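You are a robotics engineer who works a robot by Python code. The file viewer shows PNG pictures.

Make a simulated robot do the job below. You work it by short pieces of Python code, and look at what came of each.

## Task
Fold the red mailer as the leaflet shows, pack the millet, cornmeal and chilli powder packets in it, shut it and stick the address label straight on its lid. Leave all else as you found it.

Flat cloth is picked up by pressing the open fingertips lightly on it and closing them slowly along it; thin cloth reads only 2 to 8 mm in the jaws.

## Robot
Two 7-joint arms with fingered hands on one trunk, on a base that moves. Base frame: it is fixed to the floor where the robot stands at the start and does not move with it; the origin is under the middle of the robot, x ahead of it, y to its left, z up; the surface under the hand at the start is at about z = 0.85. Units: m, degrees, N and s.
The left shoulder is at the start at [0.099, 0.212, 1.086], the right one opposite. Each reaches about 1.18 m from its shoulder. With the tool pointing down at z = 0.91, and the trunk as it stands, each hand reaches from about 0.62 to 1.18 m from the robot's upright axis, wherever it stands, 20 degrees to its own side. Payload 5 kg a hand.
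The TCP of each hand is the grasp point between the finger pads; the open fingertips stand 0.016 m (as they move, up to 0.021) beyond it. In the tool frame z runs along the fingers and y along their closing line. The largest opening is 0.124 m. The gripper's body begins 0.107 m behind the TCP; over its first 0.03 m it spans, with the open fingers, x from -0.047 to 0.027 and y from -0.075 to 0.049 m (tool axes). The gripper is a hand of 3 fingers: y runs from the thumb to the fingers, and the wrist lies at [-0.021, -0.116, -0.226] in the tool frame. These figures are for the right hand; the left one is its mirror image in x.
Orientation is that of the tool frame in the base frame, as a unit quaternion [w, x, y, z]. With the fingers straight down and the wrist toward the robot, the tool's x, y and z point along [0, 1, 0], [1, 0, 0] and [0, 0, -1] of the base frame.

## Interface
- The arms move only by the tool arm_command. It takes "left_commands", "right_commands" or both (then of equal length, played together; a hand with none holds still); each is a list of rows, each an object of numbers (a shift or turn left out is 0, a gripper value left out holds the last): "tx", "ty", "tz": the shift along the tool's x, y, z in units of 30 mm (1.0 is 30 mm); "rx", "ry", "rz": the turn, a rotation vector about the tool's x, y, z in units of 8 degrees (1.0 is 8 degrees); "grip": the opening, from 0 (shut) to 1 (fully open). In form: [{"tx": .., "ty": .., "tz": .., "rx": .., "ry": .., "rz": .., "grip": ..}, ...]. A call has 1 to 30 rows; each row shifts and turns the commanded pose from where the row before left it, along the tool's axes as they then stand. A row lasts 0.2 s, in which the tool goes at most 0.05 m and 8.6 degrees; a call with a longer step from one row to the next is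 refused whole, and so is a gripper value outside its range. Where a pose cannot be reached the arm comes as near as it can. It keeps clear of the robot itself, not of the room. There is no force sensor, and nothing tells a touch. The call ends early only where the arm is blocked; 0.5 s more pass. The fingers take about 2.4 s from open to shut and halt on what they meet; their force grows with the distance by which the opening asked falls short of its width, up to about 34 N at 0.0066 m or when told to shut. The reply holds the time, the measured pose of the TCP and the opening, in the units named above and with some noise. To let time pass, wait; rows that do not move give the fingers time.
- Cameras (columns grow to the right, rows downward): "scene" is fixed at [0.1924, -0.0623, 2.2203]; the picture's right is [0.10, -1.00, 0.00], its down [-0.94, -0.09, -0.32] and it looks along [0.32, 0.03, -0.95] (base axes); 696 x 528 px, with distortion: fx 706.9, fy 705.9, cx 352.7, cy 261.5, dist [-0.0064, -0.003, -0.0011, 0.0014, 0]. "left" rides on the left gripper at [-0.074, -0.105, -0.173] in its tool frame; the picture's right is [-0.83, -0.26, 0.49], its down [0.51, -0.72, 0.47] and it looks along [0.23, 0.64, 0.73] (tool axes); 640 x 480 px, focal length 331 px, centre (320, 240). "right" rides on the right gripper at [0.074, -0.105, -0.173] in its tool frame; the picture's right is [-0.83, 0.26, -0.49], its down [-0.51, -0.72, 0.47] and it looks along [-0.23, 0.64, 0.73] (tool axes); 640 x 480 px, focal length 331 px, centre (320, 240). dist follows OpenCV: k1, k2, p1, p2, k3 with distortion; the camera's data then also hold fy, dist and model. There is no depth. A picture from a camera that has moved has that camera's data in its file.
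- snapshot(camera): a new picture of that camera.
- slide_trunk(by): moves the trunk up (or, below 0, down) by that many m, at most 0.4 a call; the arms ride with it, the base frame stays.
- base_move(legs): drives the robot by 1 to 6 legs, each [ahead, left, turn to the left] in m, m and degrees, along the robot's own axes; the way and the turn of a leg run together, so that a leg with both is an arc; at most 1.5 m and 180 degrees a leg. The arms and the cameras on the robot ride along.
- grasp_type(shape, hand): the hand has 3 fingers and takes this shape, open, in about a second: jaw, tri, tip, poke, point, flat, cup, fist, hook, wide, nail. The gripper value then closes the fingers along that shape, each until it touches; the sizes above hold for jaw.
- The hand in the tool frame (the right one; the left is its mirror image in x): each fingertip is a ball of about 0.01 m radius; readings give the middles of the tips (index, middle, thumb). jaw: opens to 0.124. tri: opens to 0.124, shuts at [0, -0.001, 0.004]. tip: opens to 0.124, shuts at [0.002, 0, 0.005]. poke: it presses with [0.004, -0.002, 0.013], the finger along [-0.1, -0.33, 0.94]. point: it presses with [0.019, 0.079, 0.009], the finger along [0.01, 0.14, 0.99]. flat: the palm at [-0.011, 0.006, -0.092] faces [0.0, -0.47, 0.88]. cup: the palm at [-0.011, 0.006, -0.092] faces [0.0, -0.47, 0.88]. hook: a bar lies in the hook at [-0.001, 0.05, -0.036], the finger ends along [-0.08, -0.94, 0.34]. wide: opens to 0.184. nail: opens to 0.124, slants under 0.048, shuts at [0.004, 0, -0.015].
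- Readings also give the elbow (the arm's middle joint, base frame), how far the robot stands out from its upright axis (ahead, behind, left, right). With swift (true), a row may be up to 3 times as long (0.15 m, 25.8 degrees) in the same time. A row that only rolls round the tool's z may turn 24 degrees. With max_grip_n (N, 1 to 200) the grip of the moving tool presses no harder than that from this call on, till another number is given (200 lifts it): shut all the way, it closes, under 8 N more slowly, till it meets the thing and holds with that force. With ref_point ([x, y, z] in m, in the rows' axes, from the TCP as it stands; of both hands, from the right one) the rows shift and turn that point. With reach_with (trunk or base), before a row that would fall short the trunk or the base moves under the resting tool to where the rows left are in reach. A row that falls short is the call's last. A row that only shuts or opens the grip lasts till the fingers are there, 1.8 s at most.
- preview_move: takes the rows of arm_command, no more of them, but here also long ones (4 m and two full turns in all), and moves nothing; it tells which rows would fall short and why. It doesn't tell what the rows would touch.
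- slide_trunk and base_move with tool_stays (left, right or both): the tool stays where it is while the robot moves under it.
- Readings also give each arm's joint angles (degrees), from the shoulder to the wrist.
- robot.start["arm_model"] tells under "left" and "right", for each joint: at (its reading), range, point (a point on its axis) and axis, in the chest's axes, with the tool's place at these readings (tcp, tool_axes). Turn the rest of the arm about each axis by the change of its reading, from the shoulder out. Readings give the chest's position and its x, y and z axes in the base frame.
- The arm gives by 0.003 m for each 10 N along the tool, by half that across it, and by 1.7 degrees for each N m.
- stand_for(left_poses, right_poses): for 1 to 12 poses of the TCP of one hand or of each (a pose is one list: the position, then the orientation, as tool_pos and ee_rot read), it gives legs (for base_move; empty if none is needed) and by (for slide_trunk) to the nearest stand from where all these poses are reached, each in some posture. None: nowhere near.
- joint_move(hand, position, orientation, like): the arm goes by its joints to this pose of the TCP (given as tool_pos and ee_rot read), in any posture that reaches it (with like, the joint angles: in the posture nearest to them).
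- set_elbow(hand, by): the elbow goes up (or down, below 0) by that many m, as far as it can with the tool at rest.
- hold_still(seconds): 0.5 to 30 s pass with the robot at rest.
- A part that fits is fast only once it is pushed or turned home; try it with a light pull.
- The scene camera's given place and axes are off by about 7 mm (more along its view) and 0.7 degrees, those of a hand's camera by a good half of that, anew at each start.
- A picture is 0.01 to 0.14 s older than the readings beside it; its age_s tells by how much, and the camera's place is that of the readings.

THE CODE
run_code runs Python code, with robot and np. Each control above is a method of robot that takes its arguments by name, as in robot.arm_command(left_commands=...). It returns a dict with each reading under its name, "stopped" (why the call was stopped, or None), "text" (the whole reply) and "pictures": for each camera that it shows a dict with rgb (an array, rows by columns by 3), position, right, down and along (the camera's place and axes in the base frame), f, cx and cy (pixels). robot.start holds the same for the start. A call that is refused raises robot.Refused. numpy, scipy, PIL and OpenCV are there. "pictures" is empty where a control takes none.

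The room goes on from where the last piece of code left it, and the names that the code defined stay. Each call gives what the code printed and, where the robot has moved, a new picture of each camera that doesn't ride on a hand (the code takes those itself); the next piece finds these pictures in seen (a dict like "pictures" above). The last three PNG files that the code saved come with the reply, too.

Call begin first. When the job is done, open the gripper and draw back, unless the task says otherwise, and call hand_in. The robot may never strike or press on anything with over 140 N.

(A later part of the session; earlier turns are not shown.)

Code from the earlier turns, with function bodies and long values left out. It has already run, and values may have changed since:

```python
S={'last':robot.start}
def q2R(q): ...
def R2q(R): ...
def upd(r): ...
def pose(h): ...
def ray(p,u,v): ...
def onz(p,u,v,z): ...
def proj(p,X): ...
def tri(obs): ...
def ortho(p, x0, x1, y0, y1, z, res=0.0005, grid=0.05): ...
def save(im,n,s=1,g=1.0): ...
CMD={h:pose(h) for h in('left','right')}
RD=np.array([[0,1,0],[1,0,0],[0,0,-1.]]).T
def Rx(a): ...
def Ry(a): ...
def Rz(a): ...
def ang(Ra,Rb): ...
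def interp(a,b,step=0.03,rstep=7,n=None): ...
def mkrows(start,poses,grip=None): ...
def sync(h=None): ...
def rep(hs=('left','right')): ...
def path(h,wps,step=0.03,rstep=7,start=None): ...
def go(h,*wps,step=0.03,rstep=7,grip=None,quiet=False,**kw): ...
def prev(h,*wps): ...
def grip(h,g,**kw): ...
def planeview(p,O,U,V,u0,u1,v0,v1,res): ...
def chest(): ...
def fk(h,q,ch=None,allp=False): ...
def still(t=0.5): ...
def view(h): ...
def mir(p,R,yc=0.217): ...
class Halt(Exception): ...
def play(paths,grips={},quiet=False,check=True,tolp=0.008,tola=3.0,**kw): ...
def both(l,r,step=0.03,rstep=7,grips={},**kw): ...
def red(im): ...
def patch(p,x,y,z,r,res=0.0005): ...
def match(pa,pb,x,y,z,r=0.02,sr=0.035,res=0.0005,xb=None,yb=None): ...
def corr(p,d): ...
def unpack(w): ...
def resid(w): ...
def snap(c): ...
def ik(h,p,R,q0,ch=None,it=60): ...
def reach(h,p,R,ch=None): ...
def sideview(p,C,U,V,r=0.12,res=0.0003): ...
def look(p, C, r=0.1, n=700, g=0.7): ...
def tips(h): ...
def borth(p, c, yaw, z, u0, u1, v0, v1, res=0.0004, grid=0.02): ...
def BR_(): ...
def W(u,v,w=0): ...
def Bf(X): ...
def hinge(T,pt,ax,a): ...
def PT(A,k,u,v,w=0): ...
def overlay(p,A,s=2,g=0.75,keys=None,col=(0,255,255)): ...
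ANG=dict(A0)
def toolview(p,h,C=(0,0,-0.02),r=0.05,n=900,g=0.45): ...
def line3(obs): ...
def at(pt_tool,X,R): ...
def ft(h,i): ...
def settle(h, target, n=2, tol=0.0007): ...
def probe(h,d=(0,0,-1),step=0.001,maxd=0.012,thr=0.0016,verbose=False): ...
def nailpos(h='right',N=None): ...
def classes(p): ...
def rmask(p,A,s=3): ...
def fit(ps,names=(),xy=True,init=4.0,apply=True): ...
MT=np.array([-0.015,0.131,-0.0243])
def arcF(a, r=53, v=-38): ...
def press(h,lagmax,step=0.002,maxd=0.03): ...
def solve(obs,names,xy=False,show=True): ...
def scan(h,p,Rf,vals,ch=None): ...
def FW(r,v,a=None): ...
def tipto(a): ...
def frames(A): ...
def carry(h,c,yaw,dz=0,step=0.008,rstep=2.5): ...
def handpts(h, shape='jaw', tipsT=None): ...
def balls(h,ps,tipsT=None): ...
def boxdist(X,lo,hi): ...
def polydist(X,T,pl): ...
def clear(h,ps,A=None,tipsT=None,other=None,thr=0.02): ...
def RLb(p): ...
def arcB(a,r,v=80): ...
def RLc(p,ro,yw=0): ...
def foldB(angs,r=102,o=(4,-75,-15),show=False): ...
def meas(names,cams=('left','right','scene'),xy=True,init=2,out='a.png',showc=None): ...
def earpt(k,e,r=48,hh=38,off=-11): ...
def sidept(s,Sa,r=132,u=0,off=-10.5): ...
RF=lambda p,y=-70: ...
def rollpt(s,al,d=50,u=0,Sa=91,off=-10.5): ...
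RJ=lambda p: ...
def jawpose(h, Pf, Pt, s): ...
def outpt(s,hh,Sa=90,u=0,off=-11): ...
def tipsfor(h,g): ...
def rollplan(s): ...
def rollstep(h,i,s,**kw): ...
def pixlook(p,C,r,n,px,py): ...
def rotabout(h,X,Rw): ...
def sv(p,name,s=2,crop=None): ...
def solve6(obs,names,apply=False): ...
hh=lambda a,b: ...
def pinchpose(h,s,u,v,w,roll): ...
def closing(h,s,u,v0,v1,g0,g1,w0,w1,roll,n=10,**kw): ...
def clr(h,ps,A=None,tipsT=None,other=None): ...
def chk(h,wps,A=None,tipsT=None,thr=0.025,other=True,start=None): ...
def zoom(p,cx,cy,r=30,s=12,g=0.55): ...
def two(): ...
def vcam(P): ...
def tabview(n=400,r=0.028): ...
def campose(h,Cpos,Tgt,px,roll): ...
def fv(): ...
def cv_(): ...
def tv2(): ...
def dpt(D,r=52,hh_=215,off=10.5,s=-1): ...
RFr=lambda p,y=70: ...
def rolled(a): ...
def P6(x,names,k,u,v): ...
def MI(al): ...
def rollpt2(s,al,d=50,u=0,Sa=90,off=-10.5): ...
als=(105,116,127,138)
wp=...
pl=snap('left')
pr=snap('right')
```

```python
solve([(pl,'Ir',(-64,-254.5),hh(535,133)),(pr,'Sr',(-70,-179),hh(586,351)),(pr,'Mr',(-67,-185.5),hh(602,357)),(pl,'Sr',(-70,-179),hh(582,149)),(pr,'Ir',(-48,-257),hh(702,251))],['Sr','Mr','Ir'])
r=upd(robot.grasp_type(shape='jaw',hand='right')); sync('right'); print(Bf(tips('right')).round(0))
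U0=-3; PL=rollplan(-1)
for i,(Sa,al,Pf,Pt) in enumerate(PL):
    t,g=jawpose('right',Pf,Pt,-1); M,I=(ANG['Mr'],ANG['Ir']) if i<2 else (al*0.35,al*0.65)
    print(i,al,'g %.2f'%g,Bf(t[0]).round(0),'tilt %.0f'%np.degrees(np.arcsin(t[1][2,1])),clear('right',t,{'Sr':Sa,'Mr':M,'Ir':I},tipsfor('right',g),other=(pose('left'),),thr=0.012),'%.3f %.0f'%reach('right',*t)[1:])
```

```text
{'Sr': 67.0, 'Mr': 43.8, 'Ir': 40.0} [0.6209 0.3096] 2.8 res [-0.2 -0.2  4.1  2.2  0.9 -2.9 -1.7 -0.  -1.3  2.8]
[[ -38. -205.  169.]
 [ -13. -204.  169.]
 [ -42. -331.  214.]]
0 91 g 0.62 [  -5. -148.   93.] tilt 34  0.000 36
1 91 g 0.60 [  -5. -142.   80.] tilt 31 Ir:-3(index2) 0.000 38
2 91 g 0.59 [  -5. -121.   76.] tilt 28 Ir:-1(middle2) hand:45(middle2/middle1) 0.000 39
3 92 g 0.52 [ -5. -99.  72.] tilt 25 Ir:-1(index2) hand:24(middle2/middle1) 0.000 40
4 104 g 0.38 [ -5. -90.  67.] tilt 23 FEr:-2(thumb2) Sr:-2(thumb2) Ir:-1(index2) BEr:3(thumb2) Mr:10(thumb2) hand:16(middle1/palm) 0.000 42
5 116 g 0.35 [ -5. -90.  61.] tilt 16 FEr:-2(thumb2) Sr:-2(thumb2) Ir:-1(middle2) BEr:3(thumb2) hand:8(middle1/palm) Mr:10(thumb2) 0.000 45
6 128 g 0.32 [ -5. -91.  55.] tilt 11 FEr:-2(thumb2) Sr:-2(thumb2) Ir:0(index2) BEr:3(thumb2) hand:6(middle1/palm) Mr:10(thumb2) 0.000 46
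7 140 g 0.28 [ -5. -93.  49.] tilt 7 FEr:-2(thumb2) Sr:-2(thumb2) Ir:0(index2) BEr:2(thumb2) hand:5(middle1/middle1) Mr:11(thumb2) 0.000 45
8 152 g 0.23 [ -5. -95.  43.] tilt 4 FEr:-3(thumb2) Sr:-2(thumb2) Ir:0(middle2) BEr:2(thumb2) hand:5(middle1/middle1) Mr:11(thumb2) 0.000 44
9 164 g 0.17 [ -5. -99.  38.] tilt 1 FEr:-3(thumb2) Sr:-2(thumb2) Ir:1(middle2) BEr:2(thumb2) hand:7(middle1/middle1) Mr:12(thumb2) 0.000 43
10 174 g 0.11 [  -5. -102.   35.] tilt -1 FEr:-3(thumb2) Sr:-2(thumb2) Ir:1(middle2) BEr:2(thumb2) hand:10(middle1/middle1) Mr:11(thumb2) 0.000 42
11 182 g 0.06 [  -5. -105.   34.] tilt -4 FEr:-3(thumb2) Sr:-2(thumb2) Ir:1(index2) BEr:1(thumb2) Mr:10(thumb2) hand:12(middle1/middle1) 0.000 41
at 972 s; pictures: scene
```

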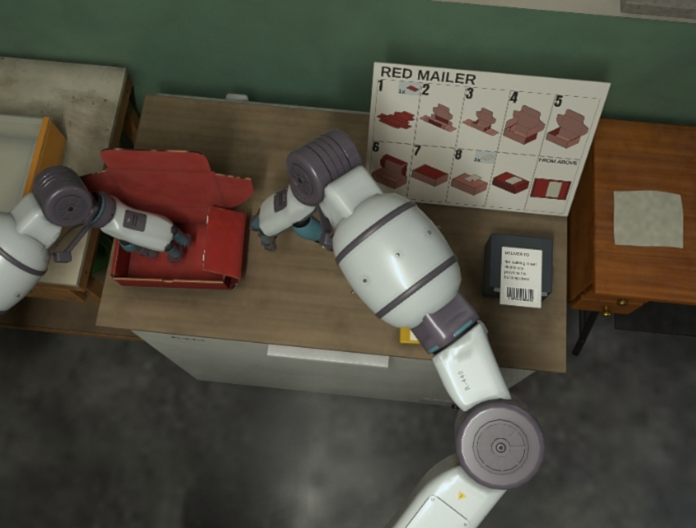

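```python
go('left',pinchpose('left',1,-5,37,24,0),step=0.004,tolp=0.012); grip('left',0.0)
go('left',pinchpose('left',1,-5,38,16,0),step=0.004); press('left',0.005)
print(clear('left',pose('left'),thr=0.02))
t,g=jawpose('right',PL[0][2],PL[0][3],-1)
up=BR_()@np.array([0,0,0.05]); wp=[(t[0]+up,t[1]),t]
if chk('right',wp,tipsT=tipsfor('right',g),thr=0.03)>0.008: go('right',*wp,step=0.015,grip=g)
for i in (1,2,3,4): rollstep('right',i,-1,max_grip_n=15)
still(0.5); pl=snap('left'); pr=snap('right')
save(np.hstack([overlay(pl,ANG,1.2),overlay(pr,ANG,1.2)]),'a.png')
```

```text
left pos [0.6146 0.3481 0.8901] err [0.5 1.8 2.1] ang 0.4 open 0.0185 t 974.8
left opening 0.0 [[-0.0071, 0.0086, 0.0052], [0.0145, 0.005, 0.0044], [0.0007, -0.0059, 0.0031]]
left pos [0.6136 0.3481 0.8818] err [-0.5  0.8  1.8] ang 0.4 open 0.0 t 977.4
left lags [1.4, 3.0, 3.0, 5.0, 6.4] ang 0.7 tips [[-15.7, 36.5, 11.1], [11.6, 33.1, 10.2], [-3.0, 32.0, 14.7]]
base:0(middle2) board:1(middle2) Il:17(thumb1) Ml:17(thumb1)
right path n=17: Ir:15(index2@16) hand:78(middle2/palm@16)
right pos [0.6241 0.1619 0.9578] err [1.  0.6 1.2] ang 0.5 open 0.0775 t 985.0
1 91 g 0.60 open 0.0746 err [-1.4  1.2  0.7] ang 0.6 [[-99.0, 101.0], [-98.0, 101.0], [-180.0, 52.0]]
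2 91 g 0.59 open 0.0744 err [1.9 1.1 0.2] ang 0.4 [[-77.0, 94.0], [-77.0, 95.0], [-160.0, 50.0]]
3 92 g 0.52 open 0.0626 err [-0.1 -0.2  1.1] ang 0.5 [[-59.0, 86.0], [-58.0, 86.0], [-137.0, 50.0]]
4 104 g 0.38 open 0.0474 err [1.1 1.1 1.3] ang 0.4 [[-59.0, 76.0], [-56.0, 78.0], [-116.0, 53.0]]
at 991 s; pictures: scene, a.png
```

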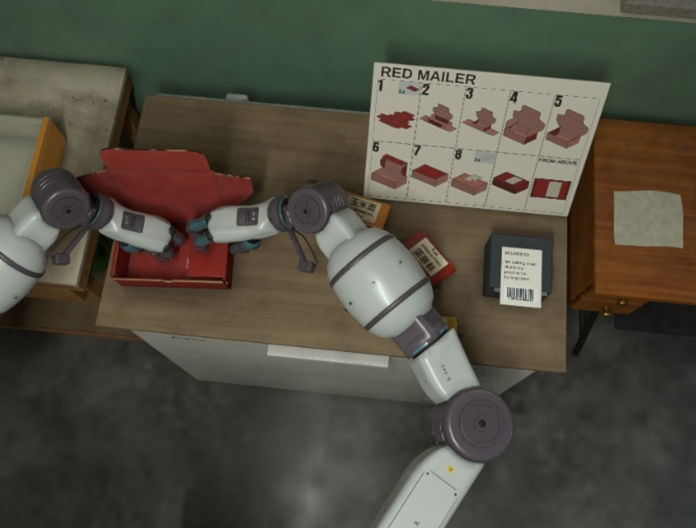

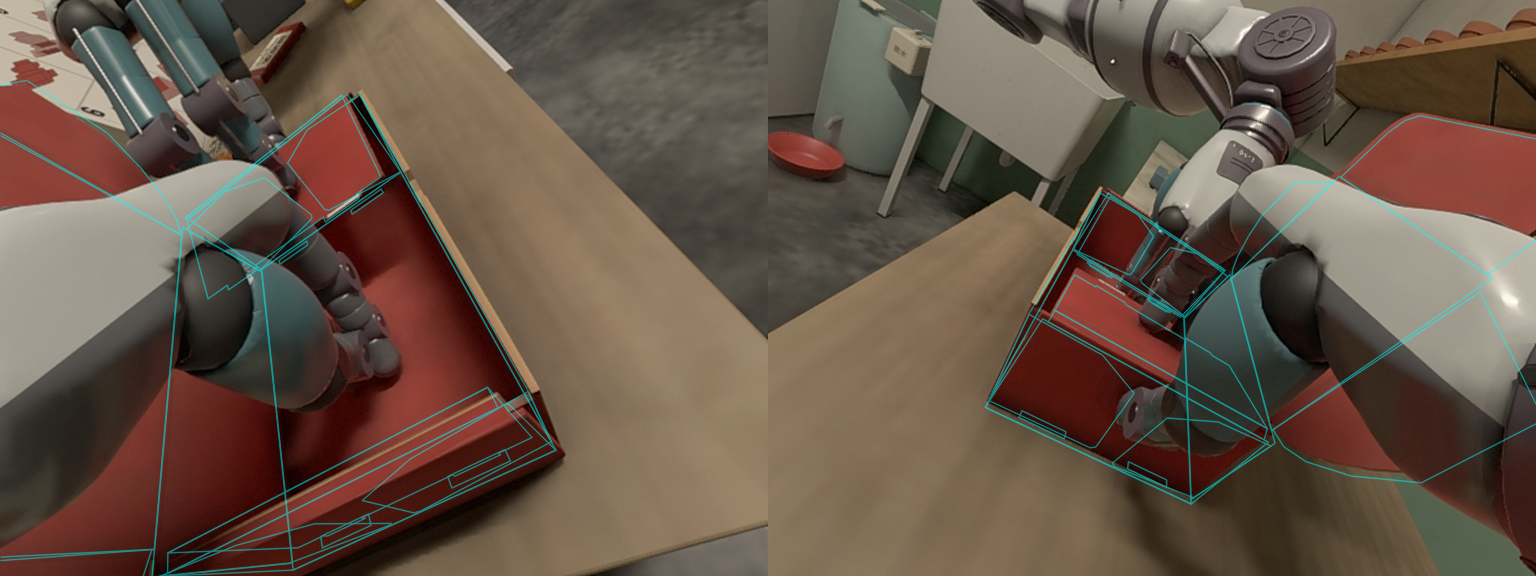

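```python
for i in (5,6,7,8,9): rollstep('right',i,-1,max_grip_n=15)
still(0.5); pl=snap('left'); pr=snap('right')
save(np.hstack([overlay(pl,ANG,1.2),overlay(pr,ANG,1.2)]),'a.png')
```

```text
5 116 g 0.35 open 0.0426 err [0.7 2.6 2.3] ang 0.4 [[-58.0, 69.0], [-54.0, 68.0], [-115.0, 50.0]]
6 128 g 0.32 open 0.0395 err [-0.   1.6  3. ] ang 0.5 [[-60.0, 59.0], [-58.0, 59.0], [-115.0, 49.0]]
7 140 g 0.28 open 0.0368 err [1.3 2.3 2.7] ang 0.4 [[-63.0, 51.0], [-61.0, 51.0], [-113.0, 45.0]]
8 152 g 0.23 open 0.0328 err [-1.4  3.5  1.3] ang 0.5 [[-68.0, 42.0], [-65.0, 42.0], [-114.0, 39.0]]
9 164 g 0.17 open 0.0242 err [1.1 2.2 2.7] ang 0.5 [[-77.0, 38.0], [-76.0, 38.0], [-114.0, 38.0]]
at 996 s; pictures: scene, a.png
```

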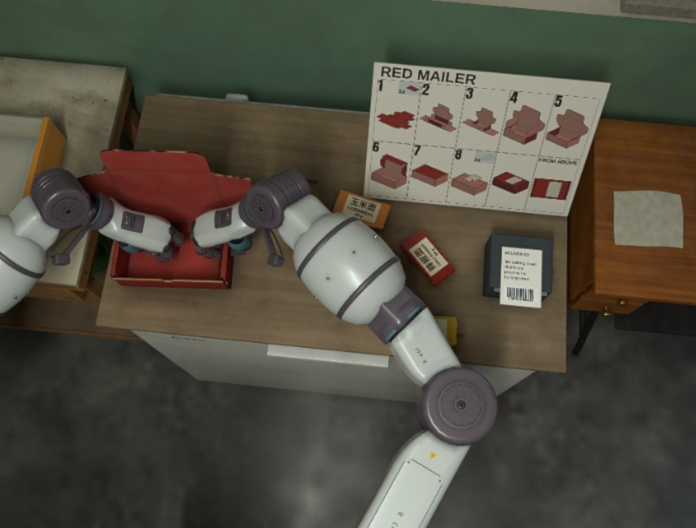

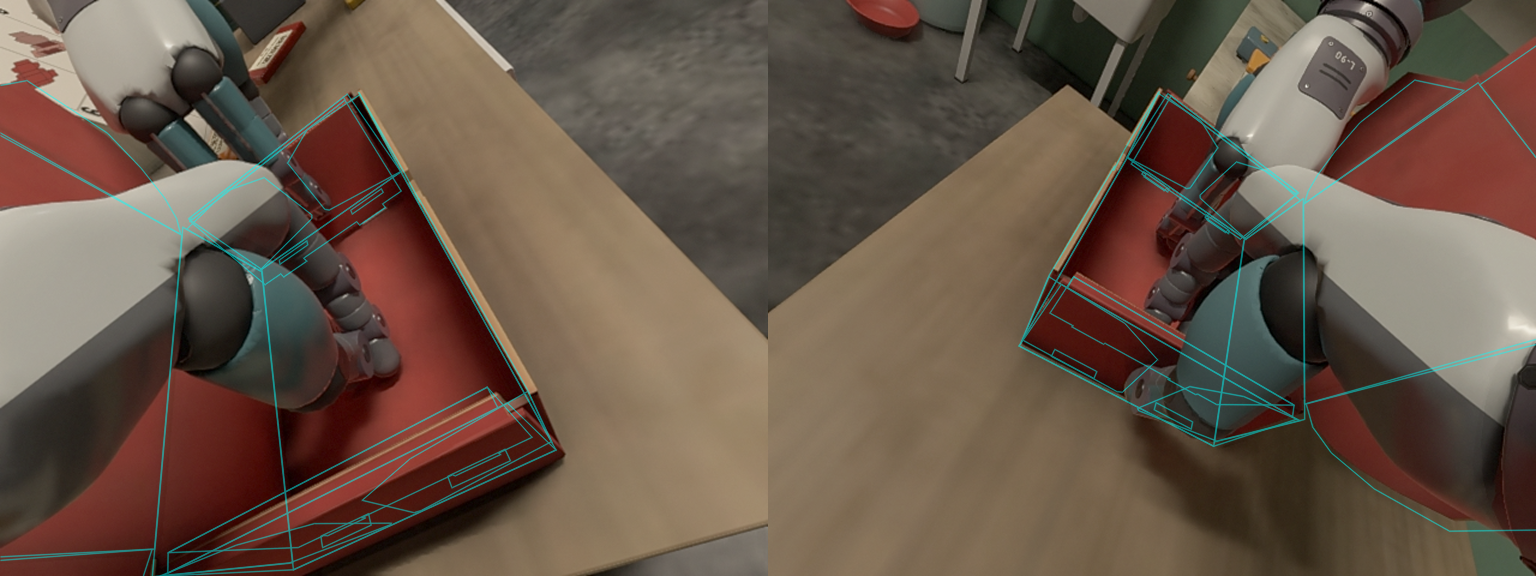

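```python
ANG.update(Sr=89,Mr=60,Ir=98)
P=pinchpose('right',-1,10,97,30,3); print(clear('right',P,None,tipsfor('right',0.27),other=(pose('left'),),thr=0.015))
go('right',pinchpose('right',-1,-3,97,37,0),step=0.003,grip=0.27,quiet=True)
go('right',P,step=0.003,rstep=2)
wp=[pinchpose('left',1,-5,42,60,0),pinchpose('left',1,-10,60,125,0)]; chk('left',wp)
go('left',*wp,step=0.012,tolp=0.012)
go('right',pinchpose('right',-1,10,97,30,12),step=0.003,rstep=2)
closing('right',-1,10,97,104.5,0.27,0.0,30,30,12,n=12,max_grip_n=20); still(0.5)
print(Bf(tips('right')).round(1))
pl=snap('left'); pr=snap('right'); ANG.update(Mr=67,Ir=113)
save(np.hstack([look(pl,W(-20,-100,30),0.07,720,0.5),overlay(pr,ANG,1.5)]),'a.png')
```

```text
BEr:-3(thumb2) Ir:-1(middle2) Sr:3(thumb2) FEr:10(thumb2) hand:13(middle1/middle1) base:14(index2) Mr:14(thumb2) board:14(index2)
right pos [0.6354 0.2156 0.8948] err [-0.2  2.4  0.8] ang 0.4 open 0.0338 t 997.9
left path n=11: base:4(middle2@0) board:5(middle2@0) hand:10(middle1/middle1@1) Il:14(thumb1@0) Ml:14(thumb1@0) Sl:21(thumb1@0)
left pos [0.6093 0.3681 0.9894] err [ 1.3 -0.9  0.4] ang 0.3 open 0.0 t 1000.7
right pos [0.6359 0.2154 0.8942] err [0.3 2.2 0.2] ang 0.6 open 0.0314 t 1003.0
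right pos [0.6369 0.2085 0.8963] err [0.9 2.8 2.3] ang 0.6 open 0.0174 t 1006.3
[[   3.   -87.6   25.3]
 [  27.3  -85.8   26.2]
 [  11.2 -111.8   33.1]]
at 1007 s; pictures: scene, a.png
```

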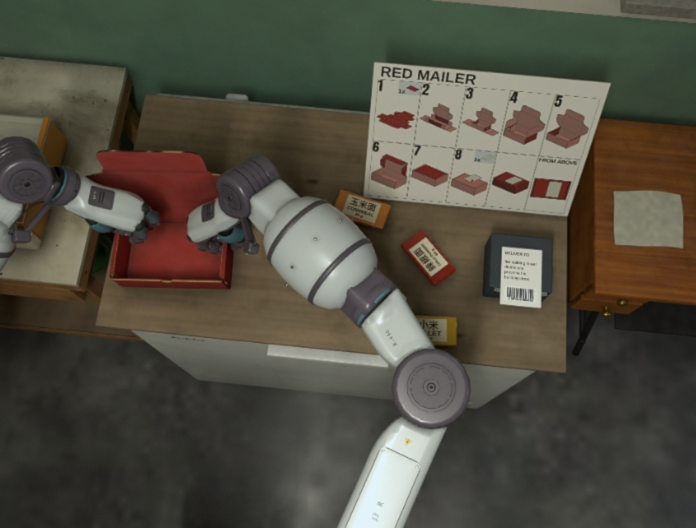

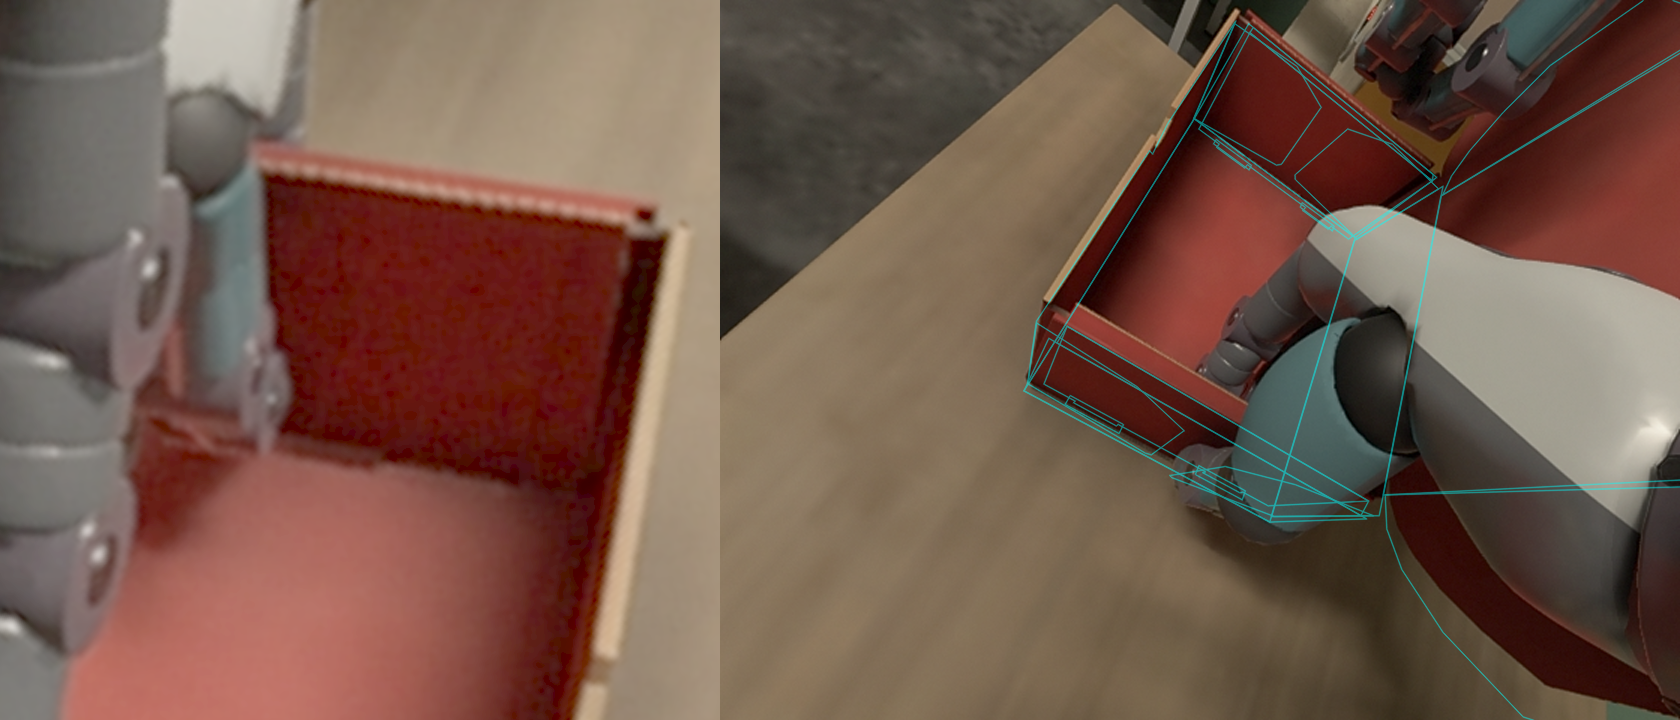

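```python
hq=lambda a,b:((a-720)/1.5,b/1.5)
solve([(pr,'F',(-139.5,-104.5),hq(1046,301)),(pr,'base',(-70,-107.5),hq(1027,383)),(pr,'F',(-139.5,104.5),hq(1237,12)),(pr,'Sr',(-70,-179),hq(1051,315)),(pr,'Sl',(-70,179),hq(1249,12))],['F','Sr'],xy=True)
wp=[pinchpose('left',1,-50,70,140,0)]; go('left',*wp)
r=upd(robot.grasp_type(shape='poke',hand='left')); sync('left'); print(r['left_fingertips'])
POKEL=np.array([-0.004,0.002,0.004])
RpL=BR_()@Ry(-15)@Rz(-100)@Ry(-15)@RD
wp=[at(POKEL,W(-70,-20,125),RpL),at(POKEL,W(-65,-85,105),RpL),at(POKEL,W(-48,-103,97),RpL)]
if chk('left',wp,thr=0.03)>0.008: go('left',*wp,step=0.02,rstep=7)
still(0.5); pl=snap('left'); pr=snap('right')
def tabviewL(n=400,r=0.028): return look(snap('left'),W(-36,-101,6),r,n,0.45)
c=proj(pr,W(-65,-103,72))[0]; c2=proj(pl,W(-65,-103,72))[0]
save(np.hstack([zoom(pl,int(c2[0]),int(c2[1]),25,10),zoom(pr,int(c[0]),int(c[1]),25,10),tabviewL(500,0.03)]),'a.png')
```

```text
{'F': 85.9, 'Sr': 89.8} [0.6181 0.3163] 2.9 res [-1.3  2.1 -0.4 -4.8  0.1  0.3  1.6  1.  -1.   1. ]
left pos [0.5665 0.3854 1.0037] err [ 2.   1.7 -0.3] ang 0.3 open 0.0 t 1007.7
[[-0.0037, 0.0048, 0.0048], [0.0132, -0.004, -0.051], [-0.0188, 0.0009, -0.0431]]
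left path n=17: Mr:13(index2@16) Ir:13(index2@16) Sr:15(index2@16) FEr:18(index2@16) hand:21(palm/cam@16) F:26(index2@14)
left pos [0.5769 0.21   0.9656] err [-1.8 -3.4  0.2] ang 0.3 open 0.0 t 1012.1
at 1013 s; pictures: scene, a.png
```

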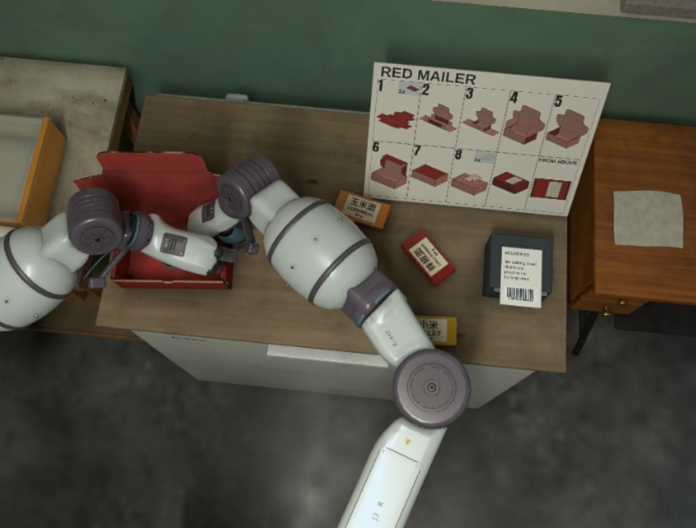

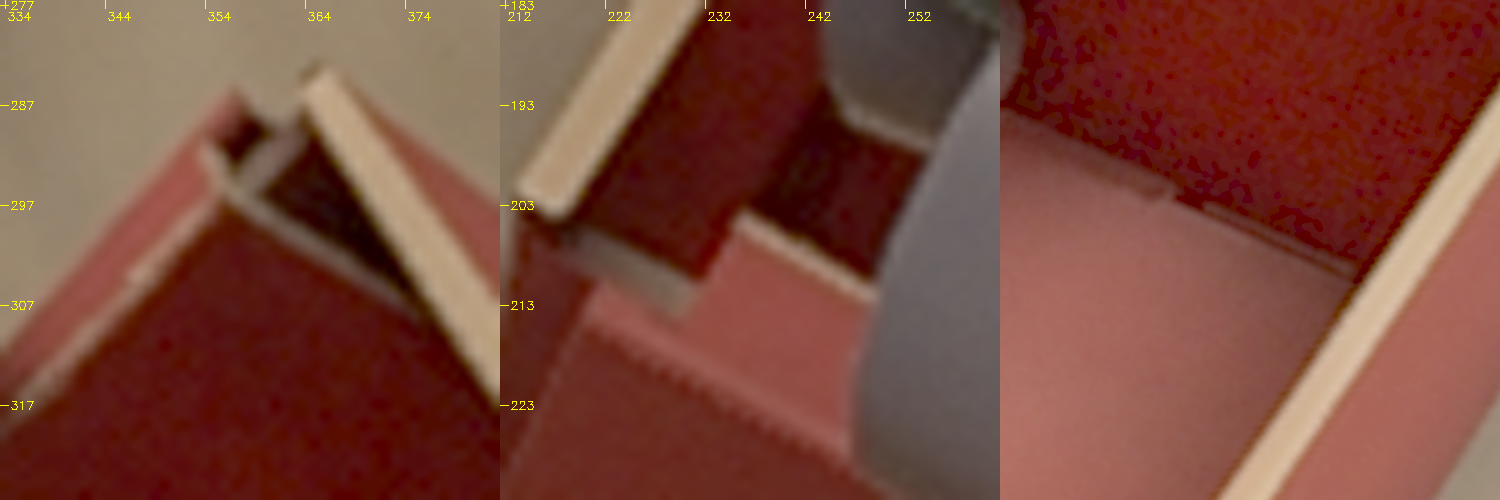

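```python
def avg(c,n=6):
    P_=[snap(c) for i in range(n)]; q=dict(P_[0]); q['rgb']=np.mean([p['rgb'].astype(float) for p in P_],0); return q
def tabL(n=400,r=0.022,g=0.45):
    p=avg('left',4); p['rgb']=np.clip(p['rgb']*1.6,0,255).astype(np.uint8); return look(p,W(-30,-101,4),r,n,g)
ims=[tabL()]
grip('right',0.0,max_grip_n=32); still(0.5); print(S['last']['right_opening'],Bf(tips('right')).round(1).tolist()); ims.append(tabL())
for g in (0.13,0.17):
    grip('right',g); still(0.5); print(S['last']['right_opening'],Bf(tips('right')).round(1).tolist()); ims.append(tabL())
save(np.hstack(ims),'a.png')
```

```text
right opening 0.0141 [[0.0089, 0.0141, 0.0027], [-0.0158, 0.0139, 0.0025], [0.0012, -0.0098, 0.0022]]
0.0128 [[4.1, -94.9, 25.8], [27.4, -93.1, 25.8], [11.8, -118.3, 31.9]]
right opening 0.0157 [[0.01, 0.0155, 0.0036], [-0.0147, 0.0166, 0.0037], [0.0009, -0.0122, 0.0019]]
0.0157 [[3.0, -94.0, 25.5], [27.7, -93.1, 25.1], [12.0, -120.9, 32.7]]
right opening 0.0225 [[0.008, 0.0197, 0.0042], [-0.0151, 0.022, 0.0044], [0.0006, -0.0166, 0.0018]]
0.0203 [[4.9, -89.7, 23.4], [28.6, -90.4, 23.0], [12.9, -129.6, 32.6]]
at 1016 s; pictures: scene, a.png
```

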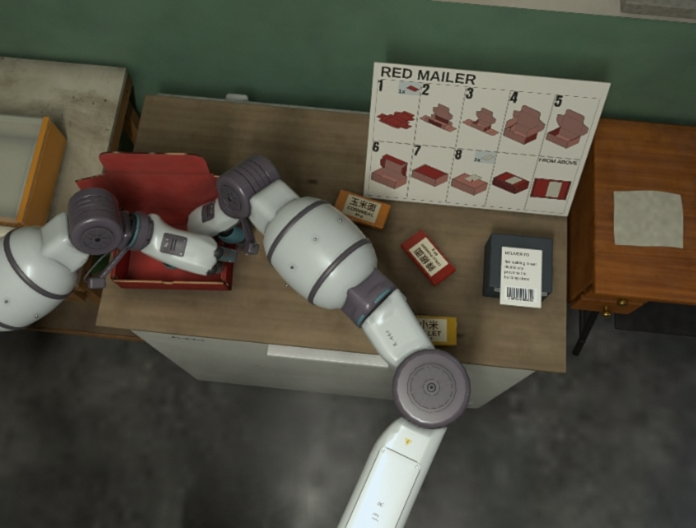

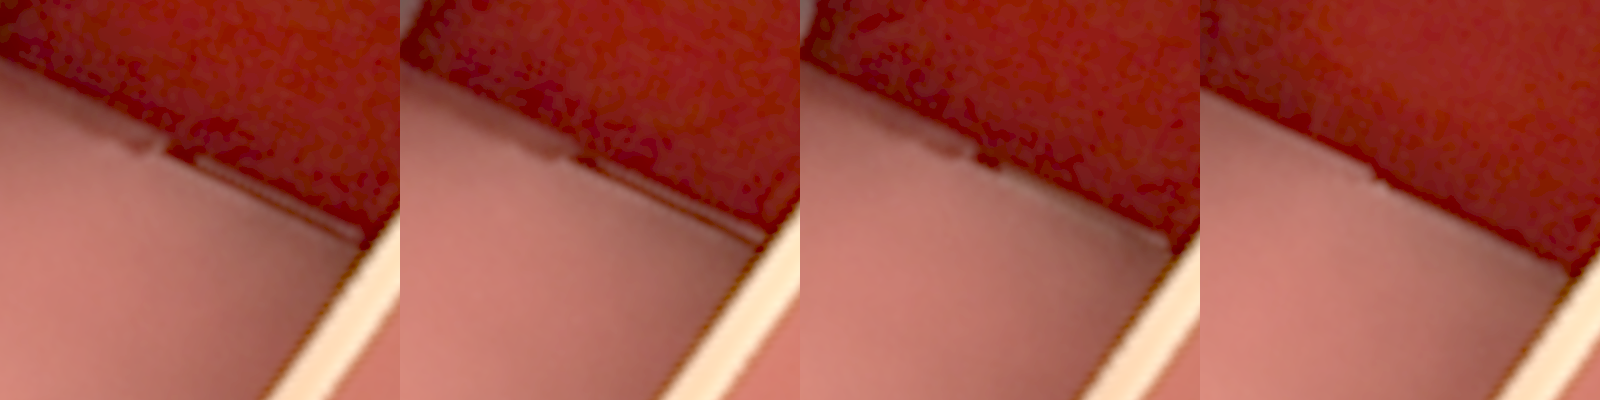

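```python
grip('right',0.0,max_grip_n=12); still(0.5); grip('right',0.0,max_grip_n=4); still(0.5)
pl=snap('left'); pr=snap('right')
c=proj(pr,W(-65,-103,72))[0]; c2=proj(pl,W(-65,-103,72))[0]
save(np.hstack([zoom(pl,int(c2[0]),int(c2[1]),25,10),zoom(pr,int(c[0]),int(c[1]),25,10),tabL(500)]),'a.png')
```

```text
right opening 0.0063 [[0.0096, 0.0114, 0.0054], [-0.0159, 0.0132, 0.0037], [-0.0004, -0.0148, 0.0038]]
right opening 0.0048 [[0.0083, 0.0111, 0.0046], [-0.0154, 0.013, 0.0037], [-0.0002, -0.0155, 0.0047]]
at 1019 s; pictures: scene, a.png
```

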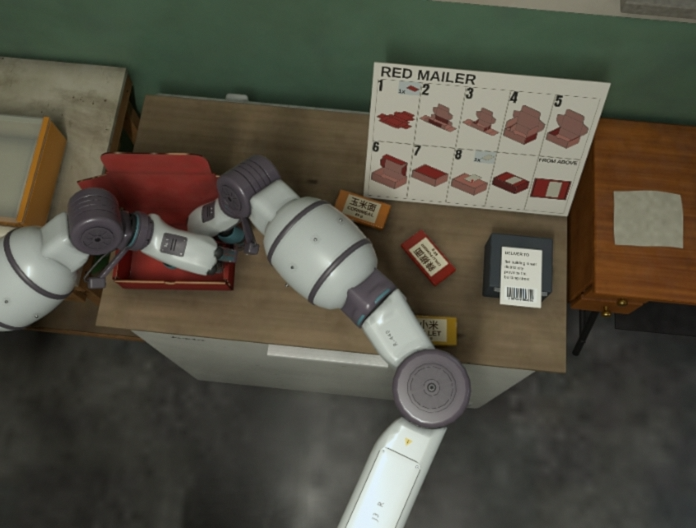

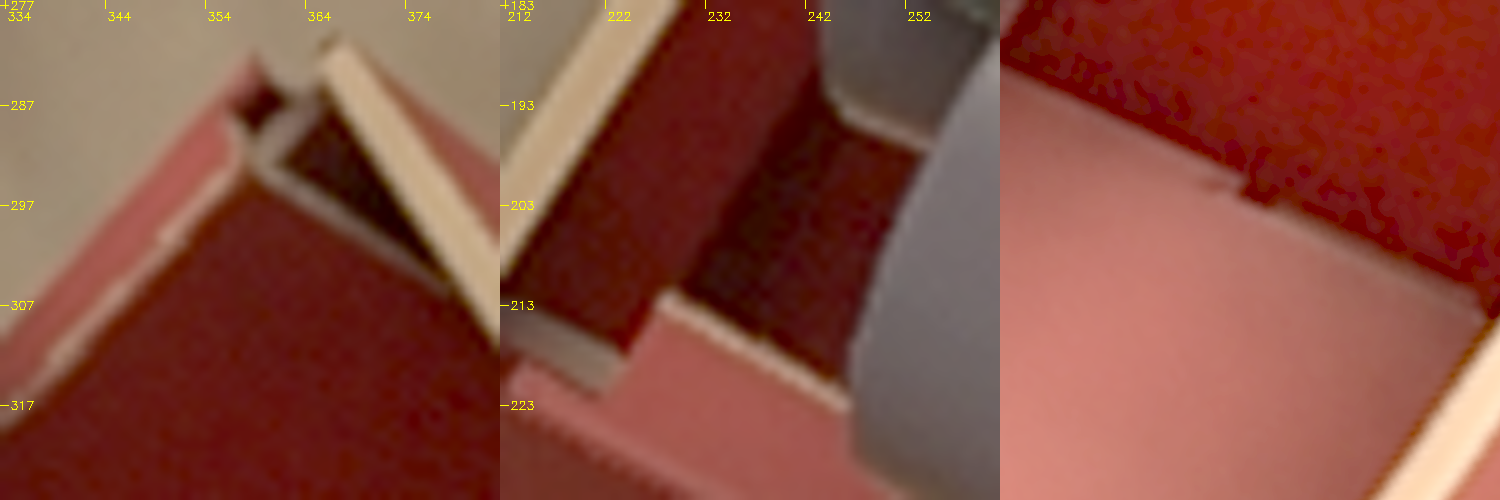

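```python
X,res=tri([(pl,357.5,292.5),(pr,228.7,212.5)]); q=Bf(X); print(q.round(1),res)
uu,vv=q[0]+20,q[1]-0.5
settle('left',at(POKEL,W(uu,vv,90),RpL))
def tv3():
    a=tabL(320,0.02); pl=snap('left'); return np.vstack([a,look(pl,X,0.01,320,0.55)])
ims=[tv3()]
for w in (78,71,65,60):
    go('left',at(POKEL,W(uu,vv,w),RpL),step=0.002,quiet=True,tolp=0.03,tola=7); still(0.5)
    print(w,Bf(tips('left')[0]).round(1),'ang %.1f'%ang(pose('left')[1],CMD['left'][1]),S['last']['right_opening']); ims.append(tv3())
save(np.hstack(ims),'a.png')
```

```text
[ -67.9 -108.8   74.3] [[-0.5, 0.7], [-1.1, -0.3]]
78 [ -47.7 -107.1   83.1] ang 0.3 0.0056
71 [ -47.8 -107.4   80.6] ang 0.5 0.0056
65 [ -47.4 -108.1   80.9] ang 0.8 0.0056
60 [ -47.3 -107.9   80.5] ang 1.2 0.0048
at 1029 s; pictures: scene, a.png
```

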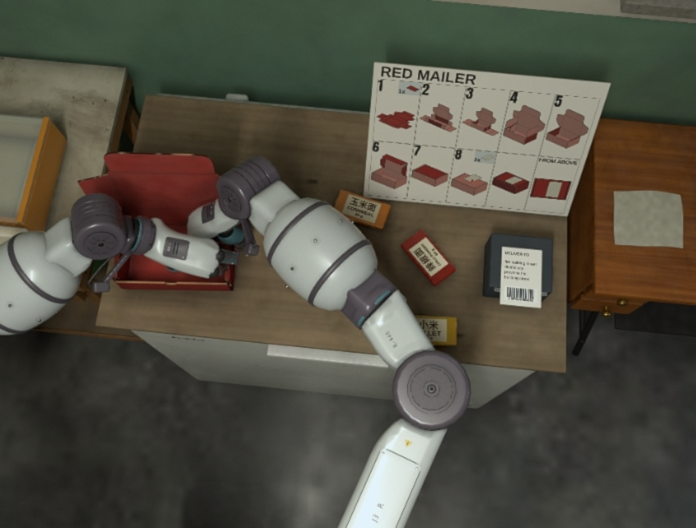

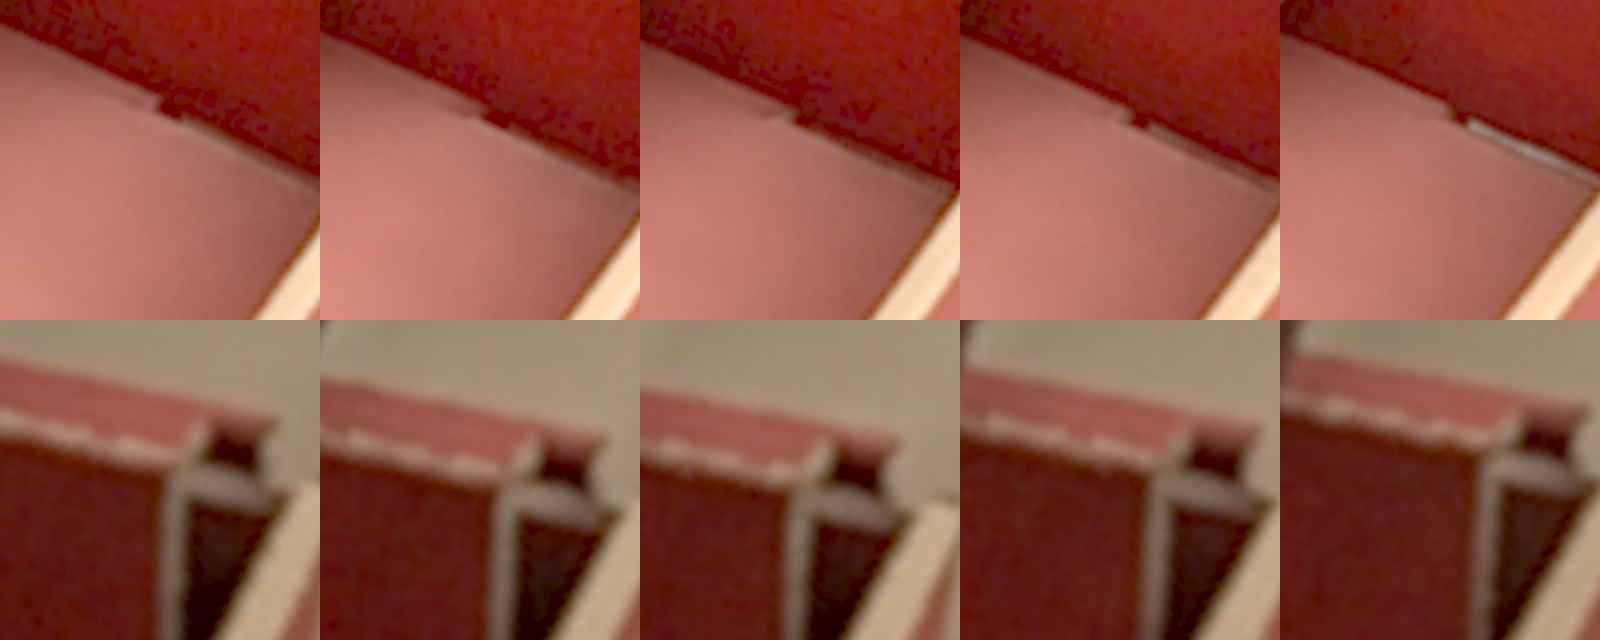

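```python
grip('right',0.25); still(0.5); ims=[tv3()]
for w in (78,84,95):
    go('left',at(POKEL,W(uu,vv,w),RpL),step=0.002,quiet=True,tolp=0.03,tola=7); still(0.5); ims.append(tv3())
grip('right',0.36); still(0.5); ims.append(tv3()); print(Bf(tips('right')).round(1))
save(np.hstack(ims),'a.png')
```

```text
right opening 0.0325 [[0.0088, 0.0244, 0.0046], [-0.016, 0.0247, 0.0049], [-0.0001, -0.027, 0.0036]]
right opening 0.0456 [[0.009, 0.0321, 0.0053], [-0.0161, 0.0319, 0.0047], [-0.0004, -0.0328, 0.0034]]
[[   3.9  -79.4   21.3]
 [  29.   -79.6   21.8]
 [  12.9 -142.6   36.2]]
at 1040 s; pictures: scene, a.png
```

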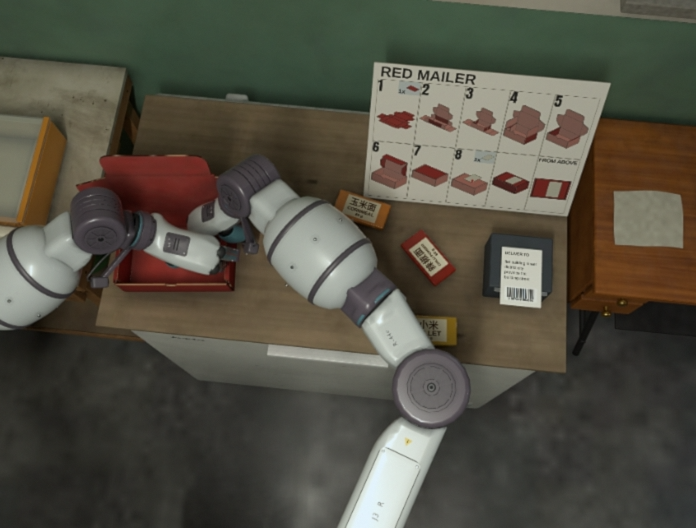

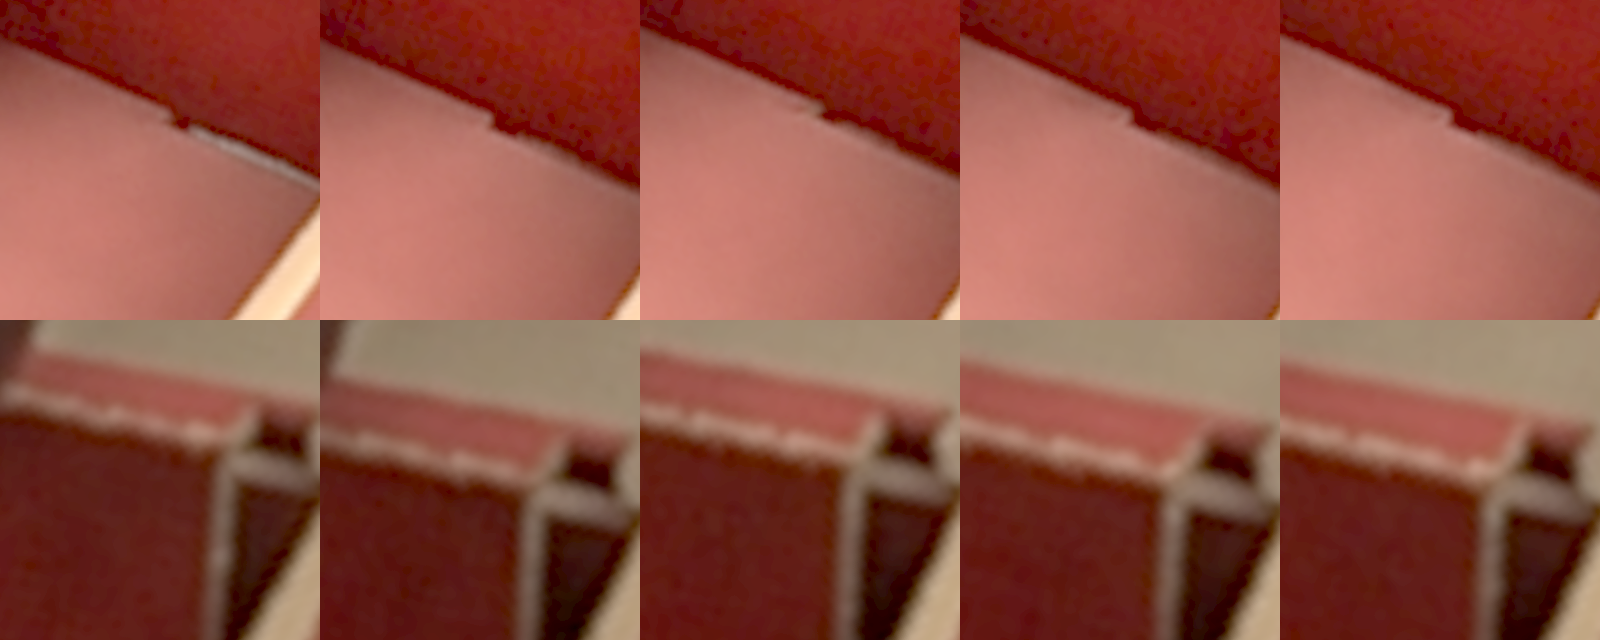

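```python
ANG.update(Mr=79,Ir=100,Ml=78,Il=101,Sr=89.5,Sl=89.5)
wp=[at(POKEL,W(-65,-85,115),RpL),at(POKEL,W(-90,20,150),RpL),(W(-60,170,170),BR_()@Rz(-70)@RD)]
if chk('left',wp,thr=0.03)>0.008: go('left',*wp,step=0.025)
sync('right'); c=Bf(CMD['right'][0])
wp=[pinchpose('right',-1,c[0]-3,-c[1],60,6),pinchpose('right',-1,-5,-c[1],110,0),pinchpose('right',-1,-20,200,150,0)]
if chk('right',wp,thr=0.03)>0.003: go('right',*wp,step=0.015)
still(0.5); pl=snap('left'); pr=snap('right'); ps=snap('scene')
fit([pl,pr],[],xy=True,init=3)
save(overlay(pl,ANG,2),'l.png'); save(overlay(pr,ANG,2),'r.png')
```

```text
left path n=26: Mr:18(index2@0) Ir:18(index2@0) Sr:20(index2@0) hand:22(palm/cam@0) FEr:23(index2@0) F:28(index2@0)
left pos [0.5485 0.4823 1.0379] err [-0.9 -0.7  3.9] ang 0.3 open 0.0 t 1043.7
right path n=17: Ir:11(middle2@0) Mr:13(middle2@4) BEr:17(thumb2@1) Sr:18(middle2@0) base:21(index2@0) FEr:21(index2@0) board:22(index2@0) hand:177(middle1/middle1@7)
right pos [0.6094 0.1163 1.0126] err [ 1.   0.7 -1.4] ang 0.4 open 0.0455 t 1046.9
box [0.6106 0.3092] yaw 4.97 {}
at 1047 s; pictures: scene, l.png, r.png
```

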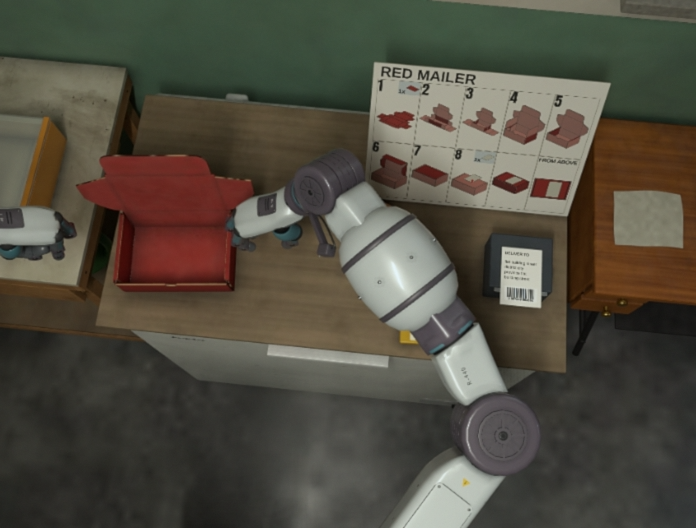

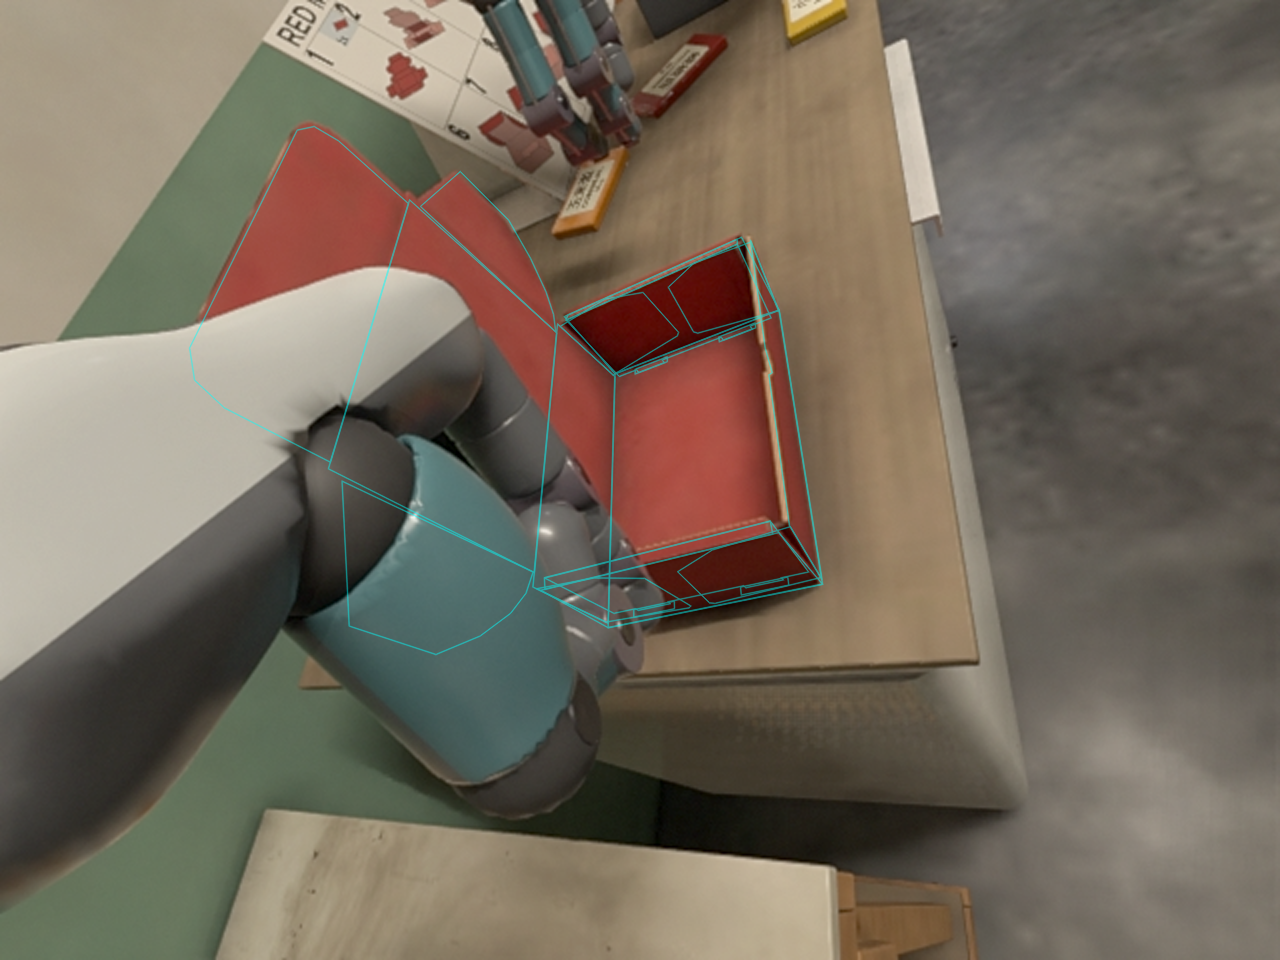

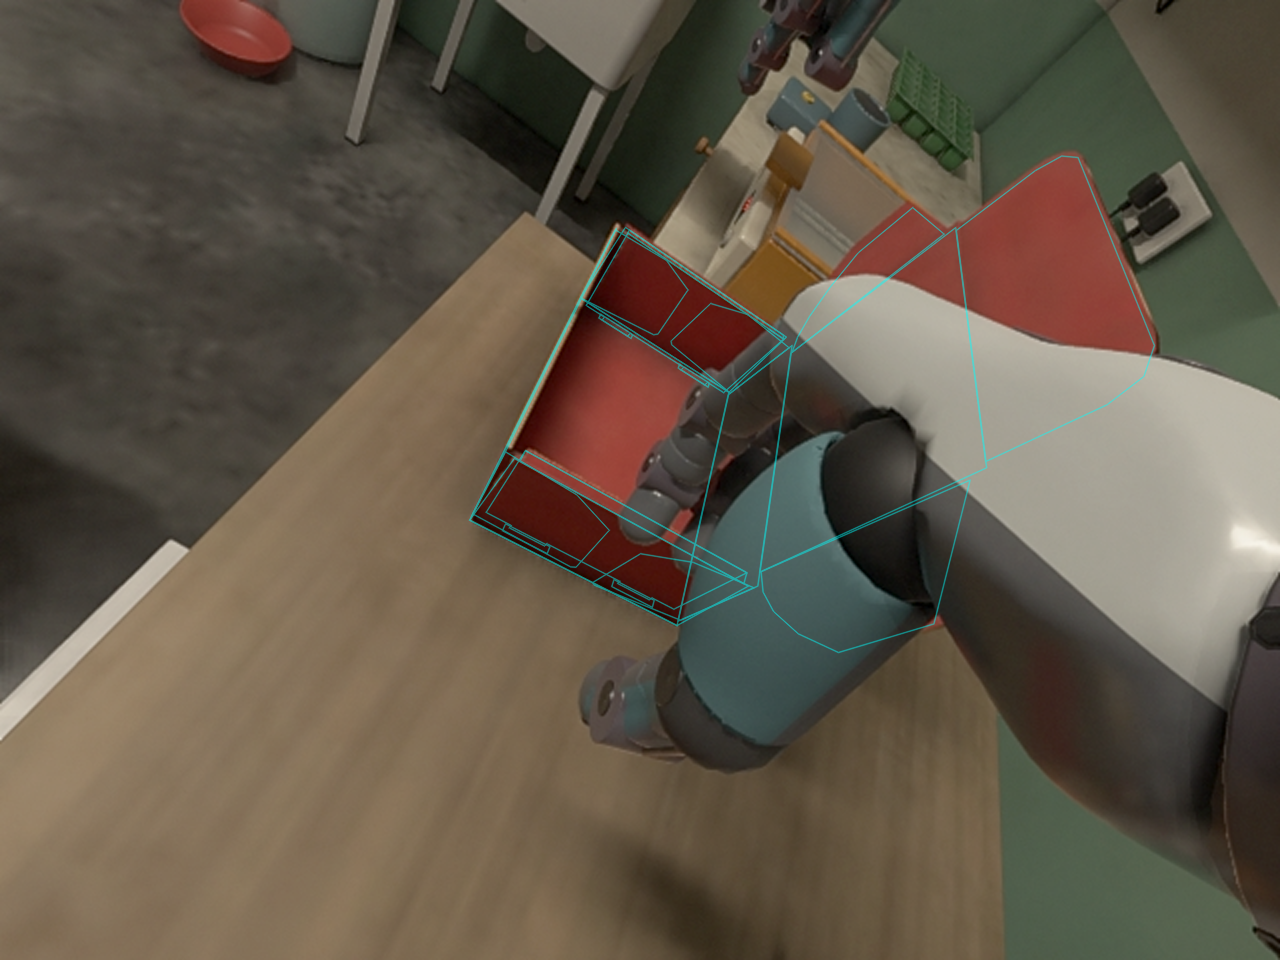

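```python
go('right',(np.array([0.55,0.03,1.03]),Rz(45)@RD),(np.array([0.60,-0.06,1.0]),Rz(0)@RD),grip=0.8); still(0.5)
pa=snap('right')
go('right',(np.array([0.52,-0.27,1.03]),Rz(0)@RD)); still(0.5); pb=snap('right'); ps=snap('scene')
sv(pa,'r.png',2); sv(pb,'l.png',2)
```

```text
right pos [ 0.6003 -0.0592  0.999 ] err [ 0.3  0.8 -1. ] ang 0.2 open 0.0963 t 1050.6
right pos [ 0.5214 -0.2675  1.0288] err [ 1.4  2.5 -1.2] ang 0.1 open 0.0963 t 1053.2
at 1054 s; pictures: scene, r.png, l.png
```

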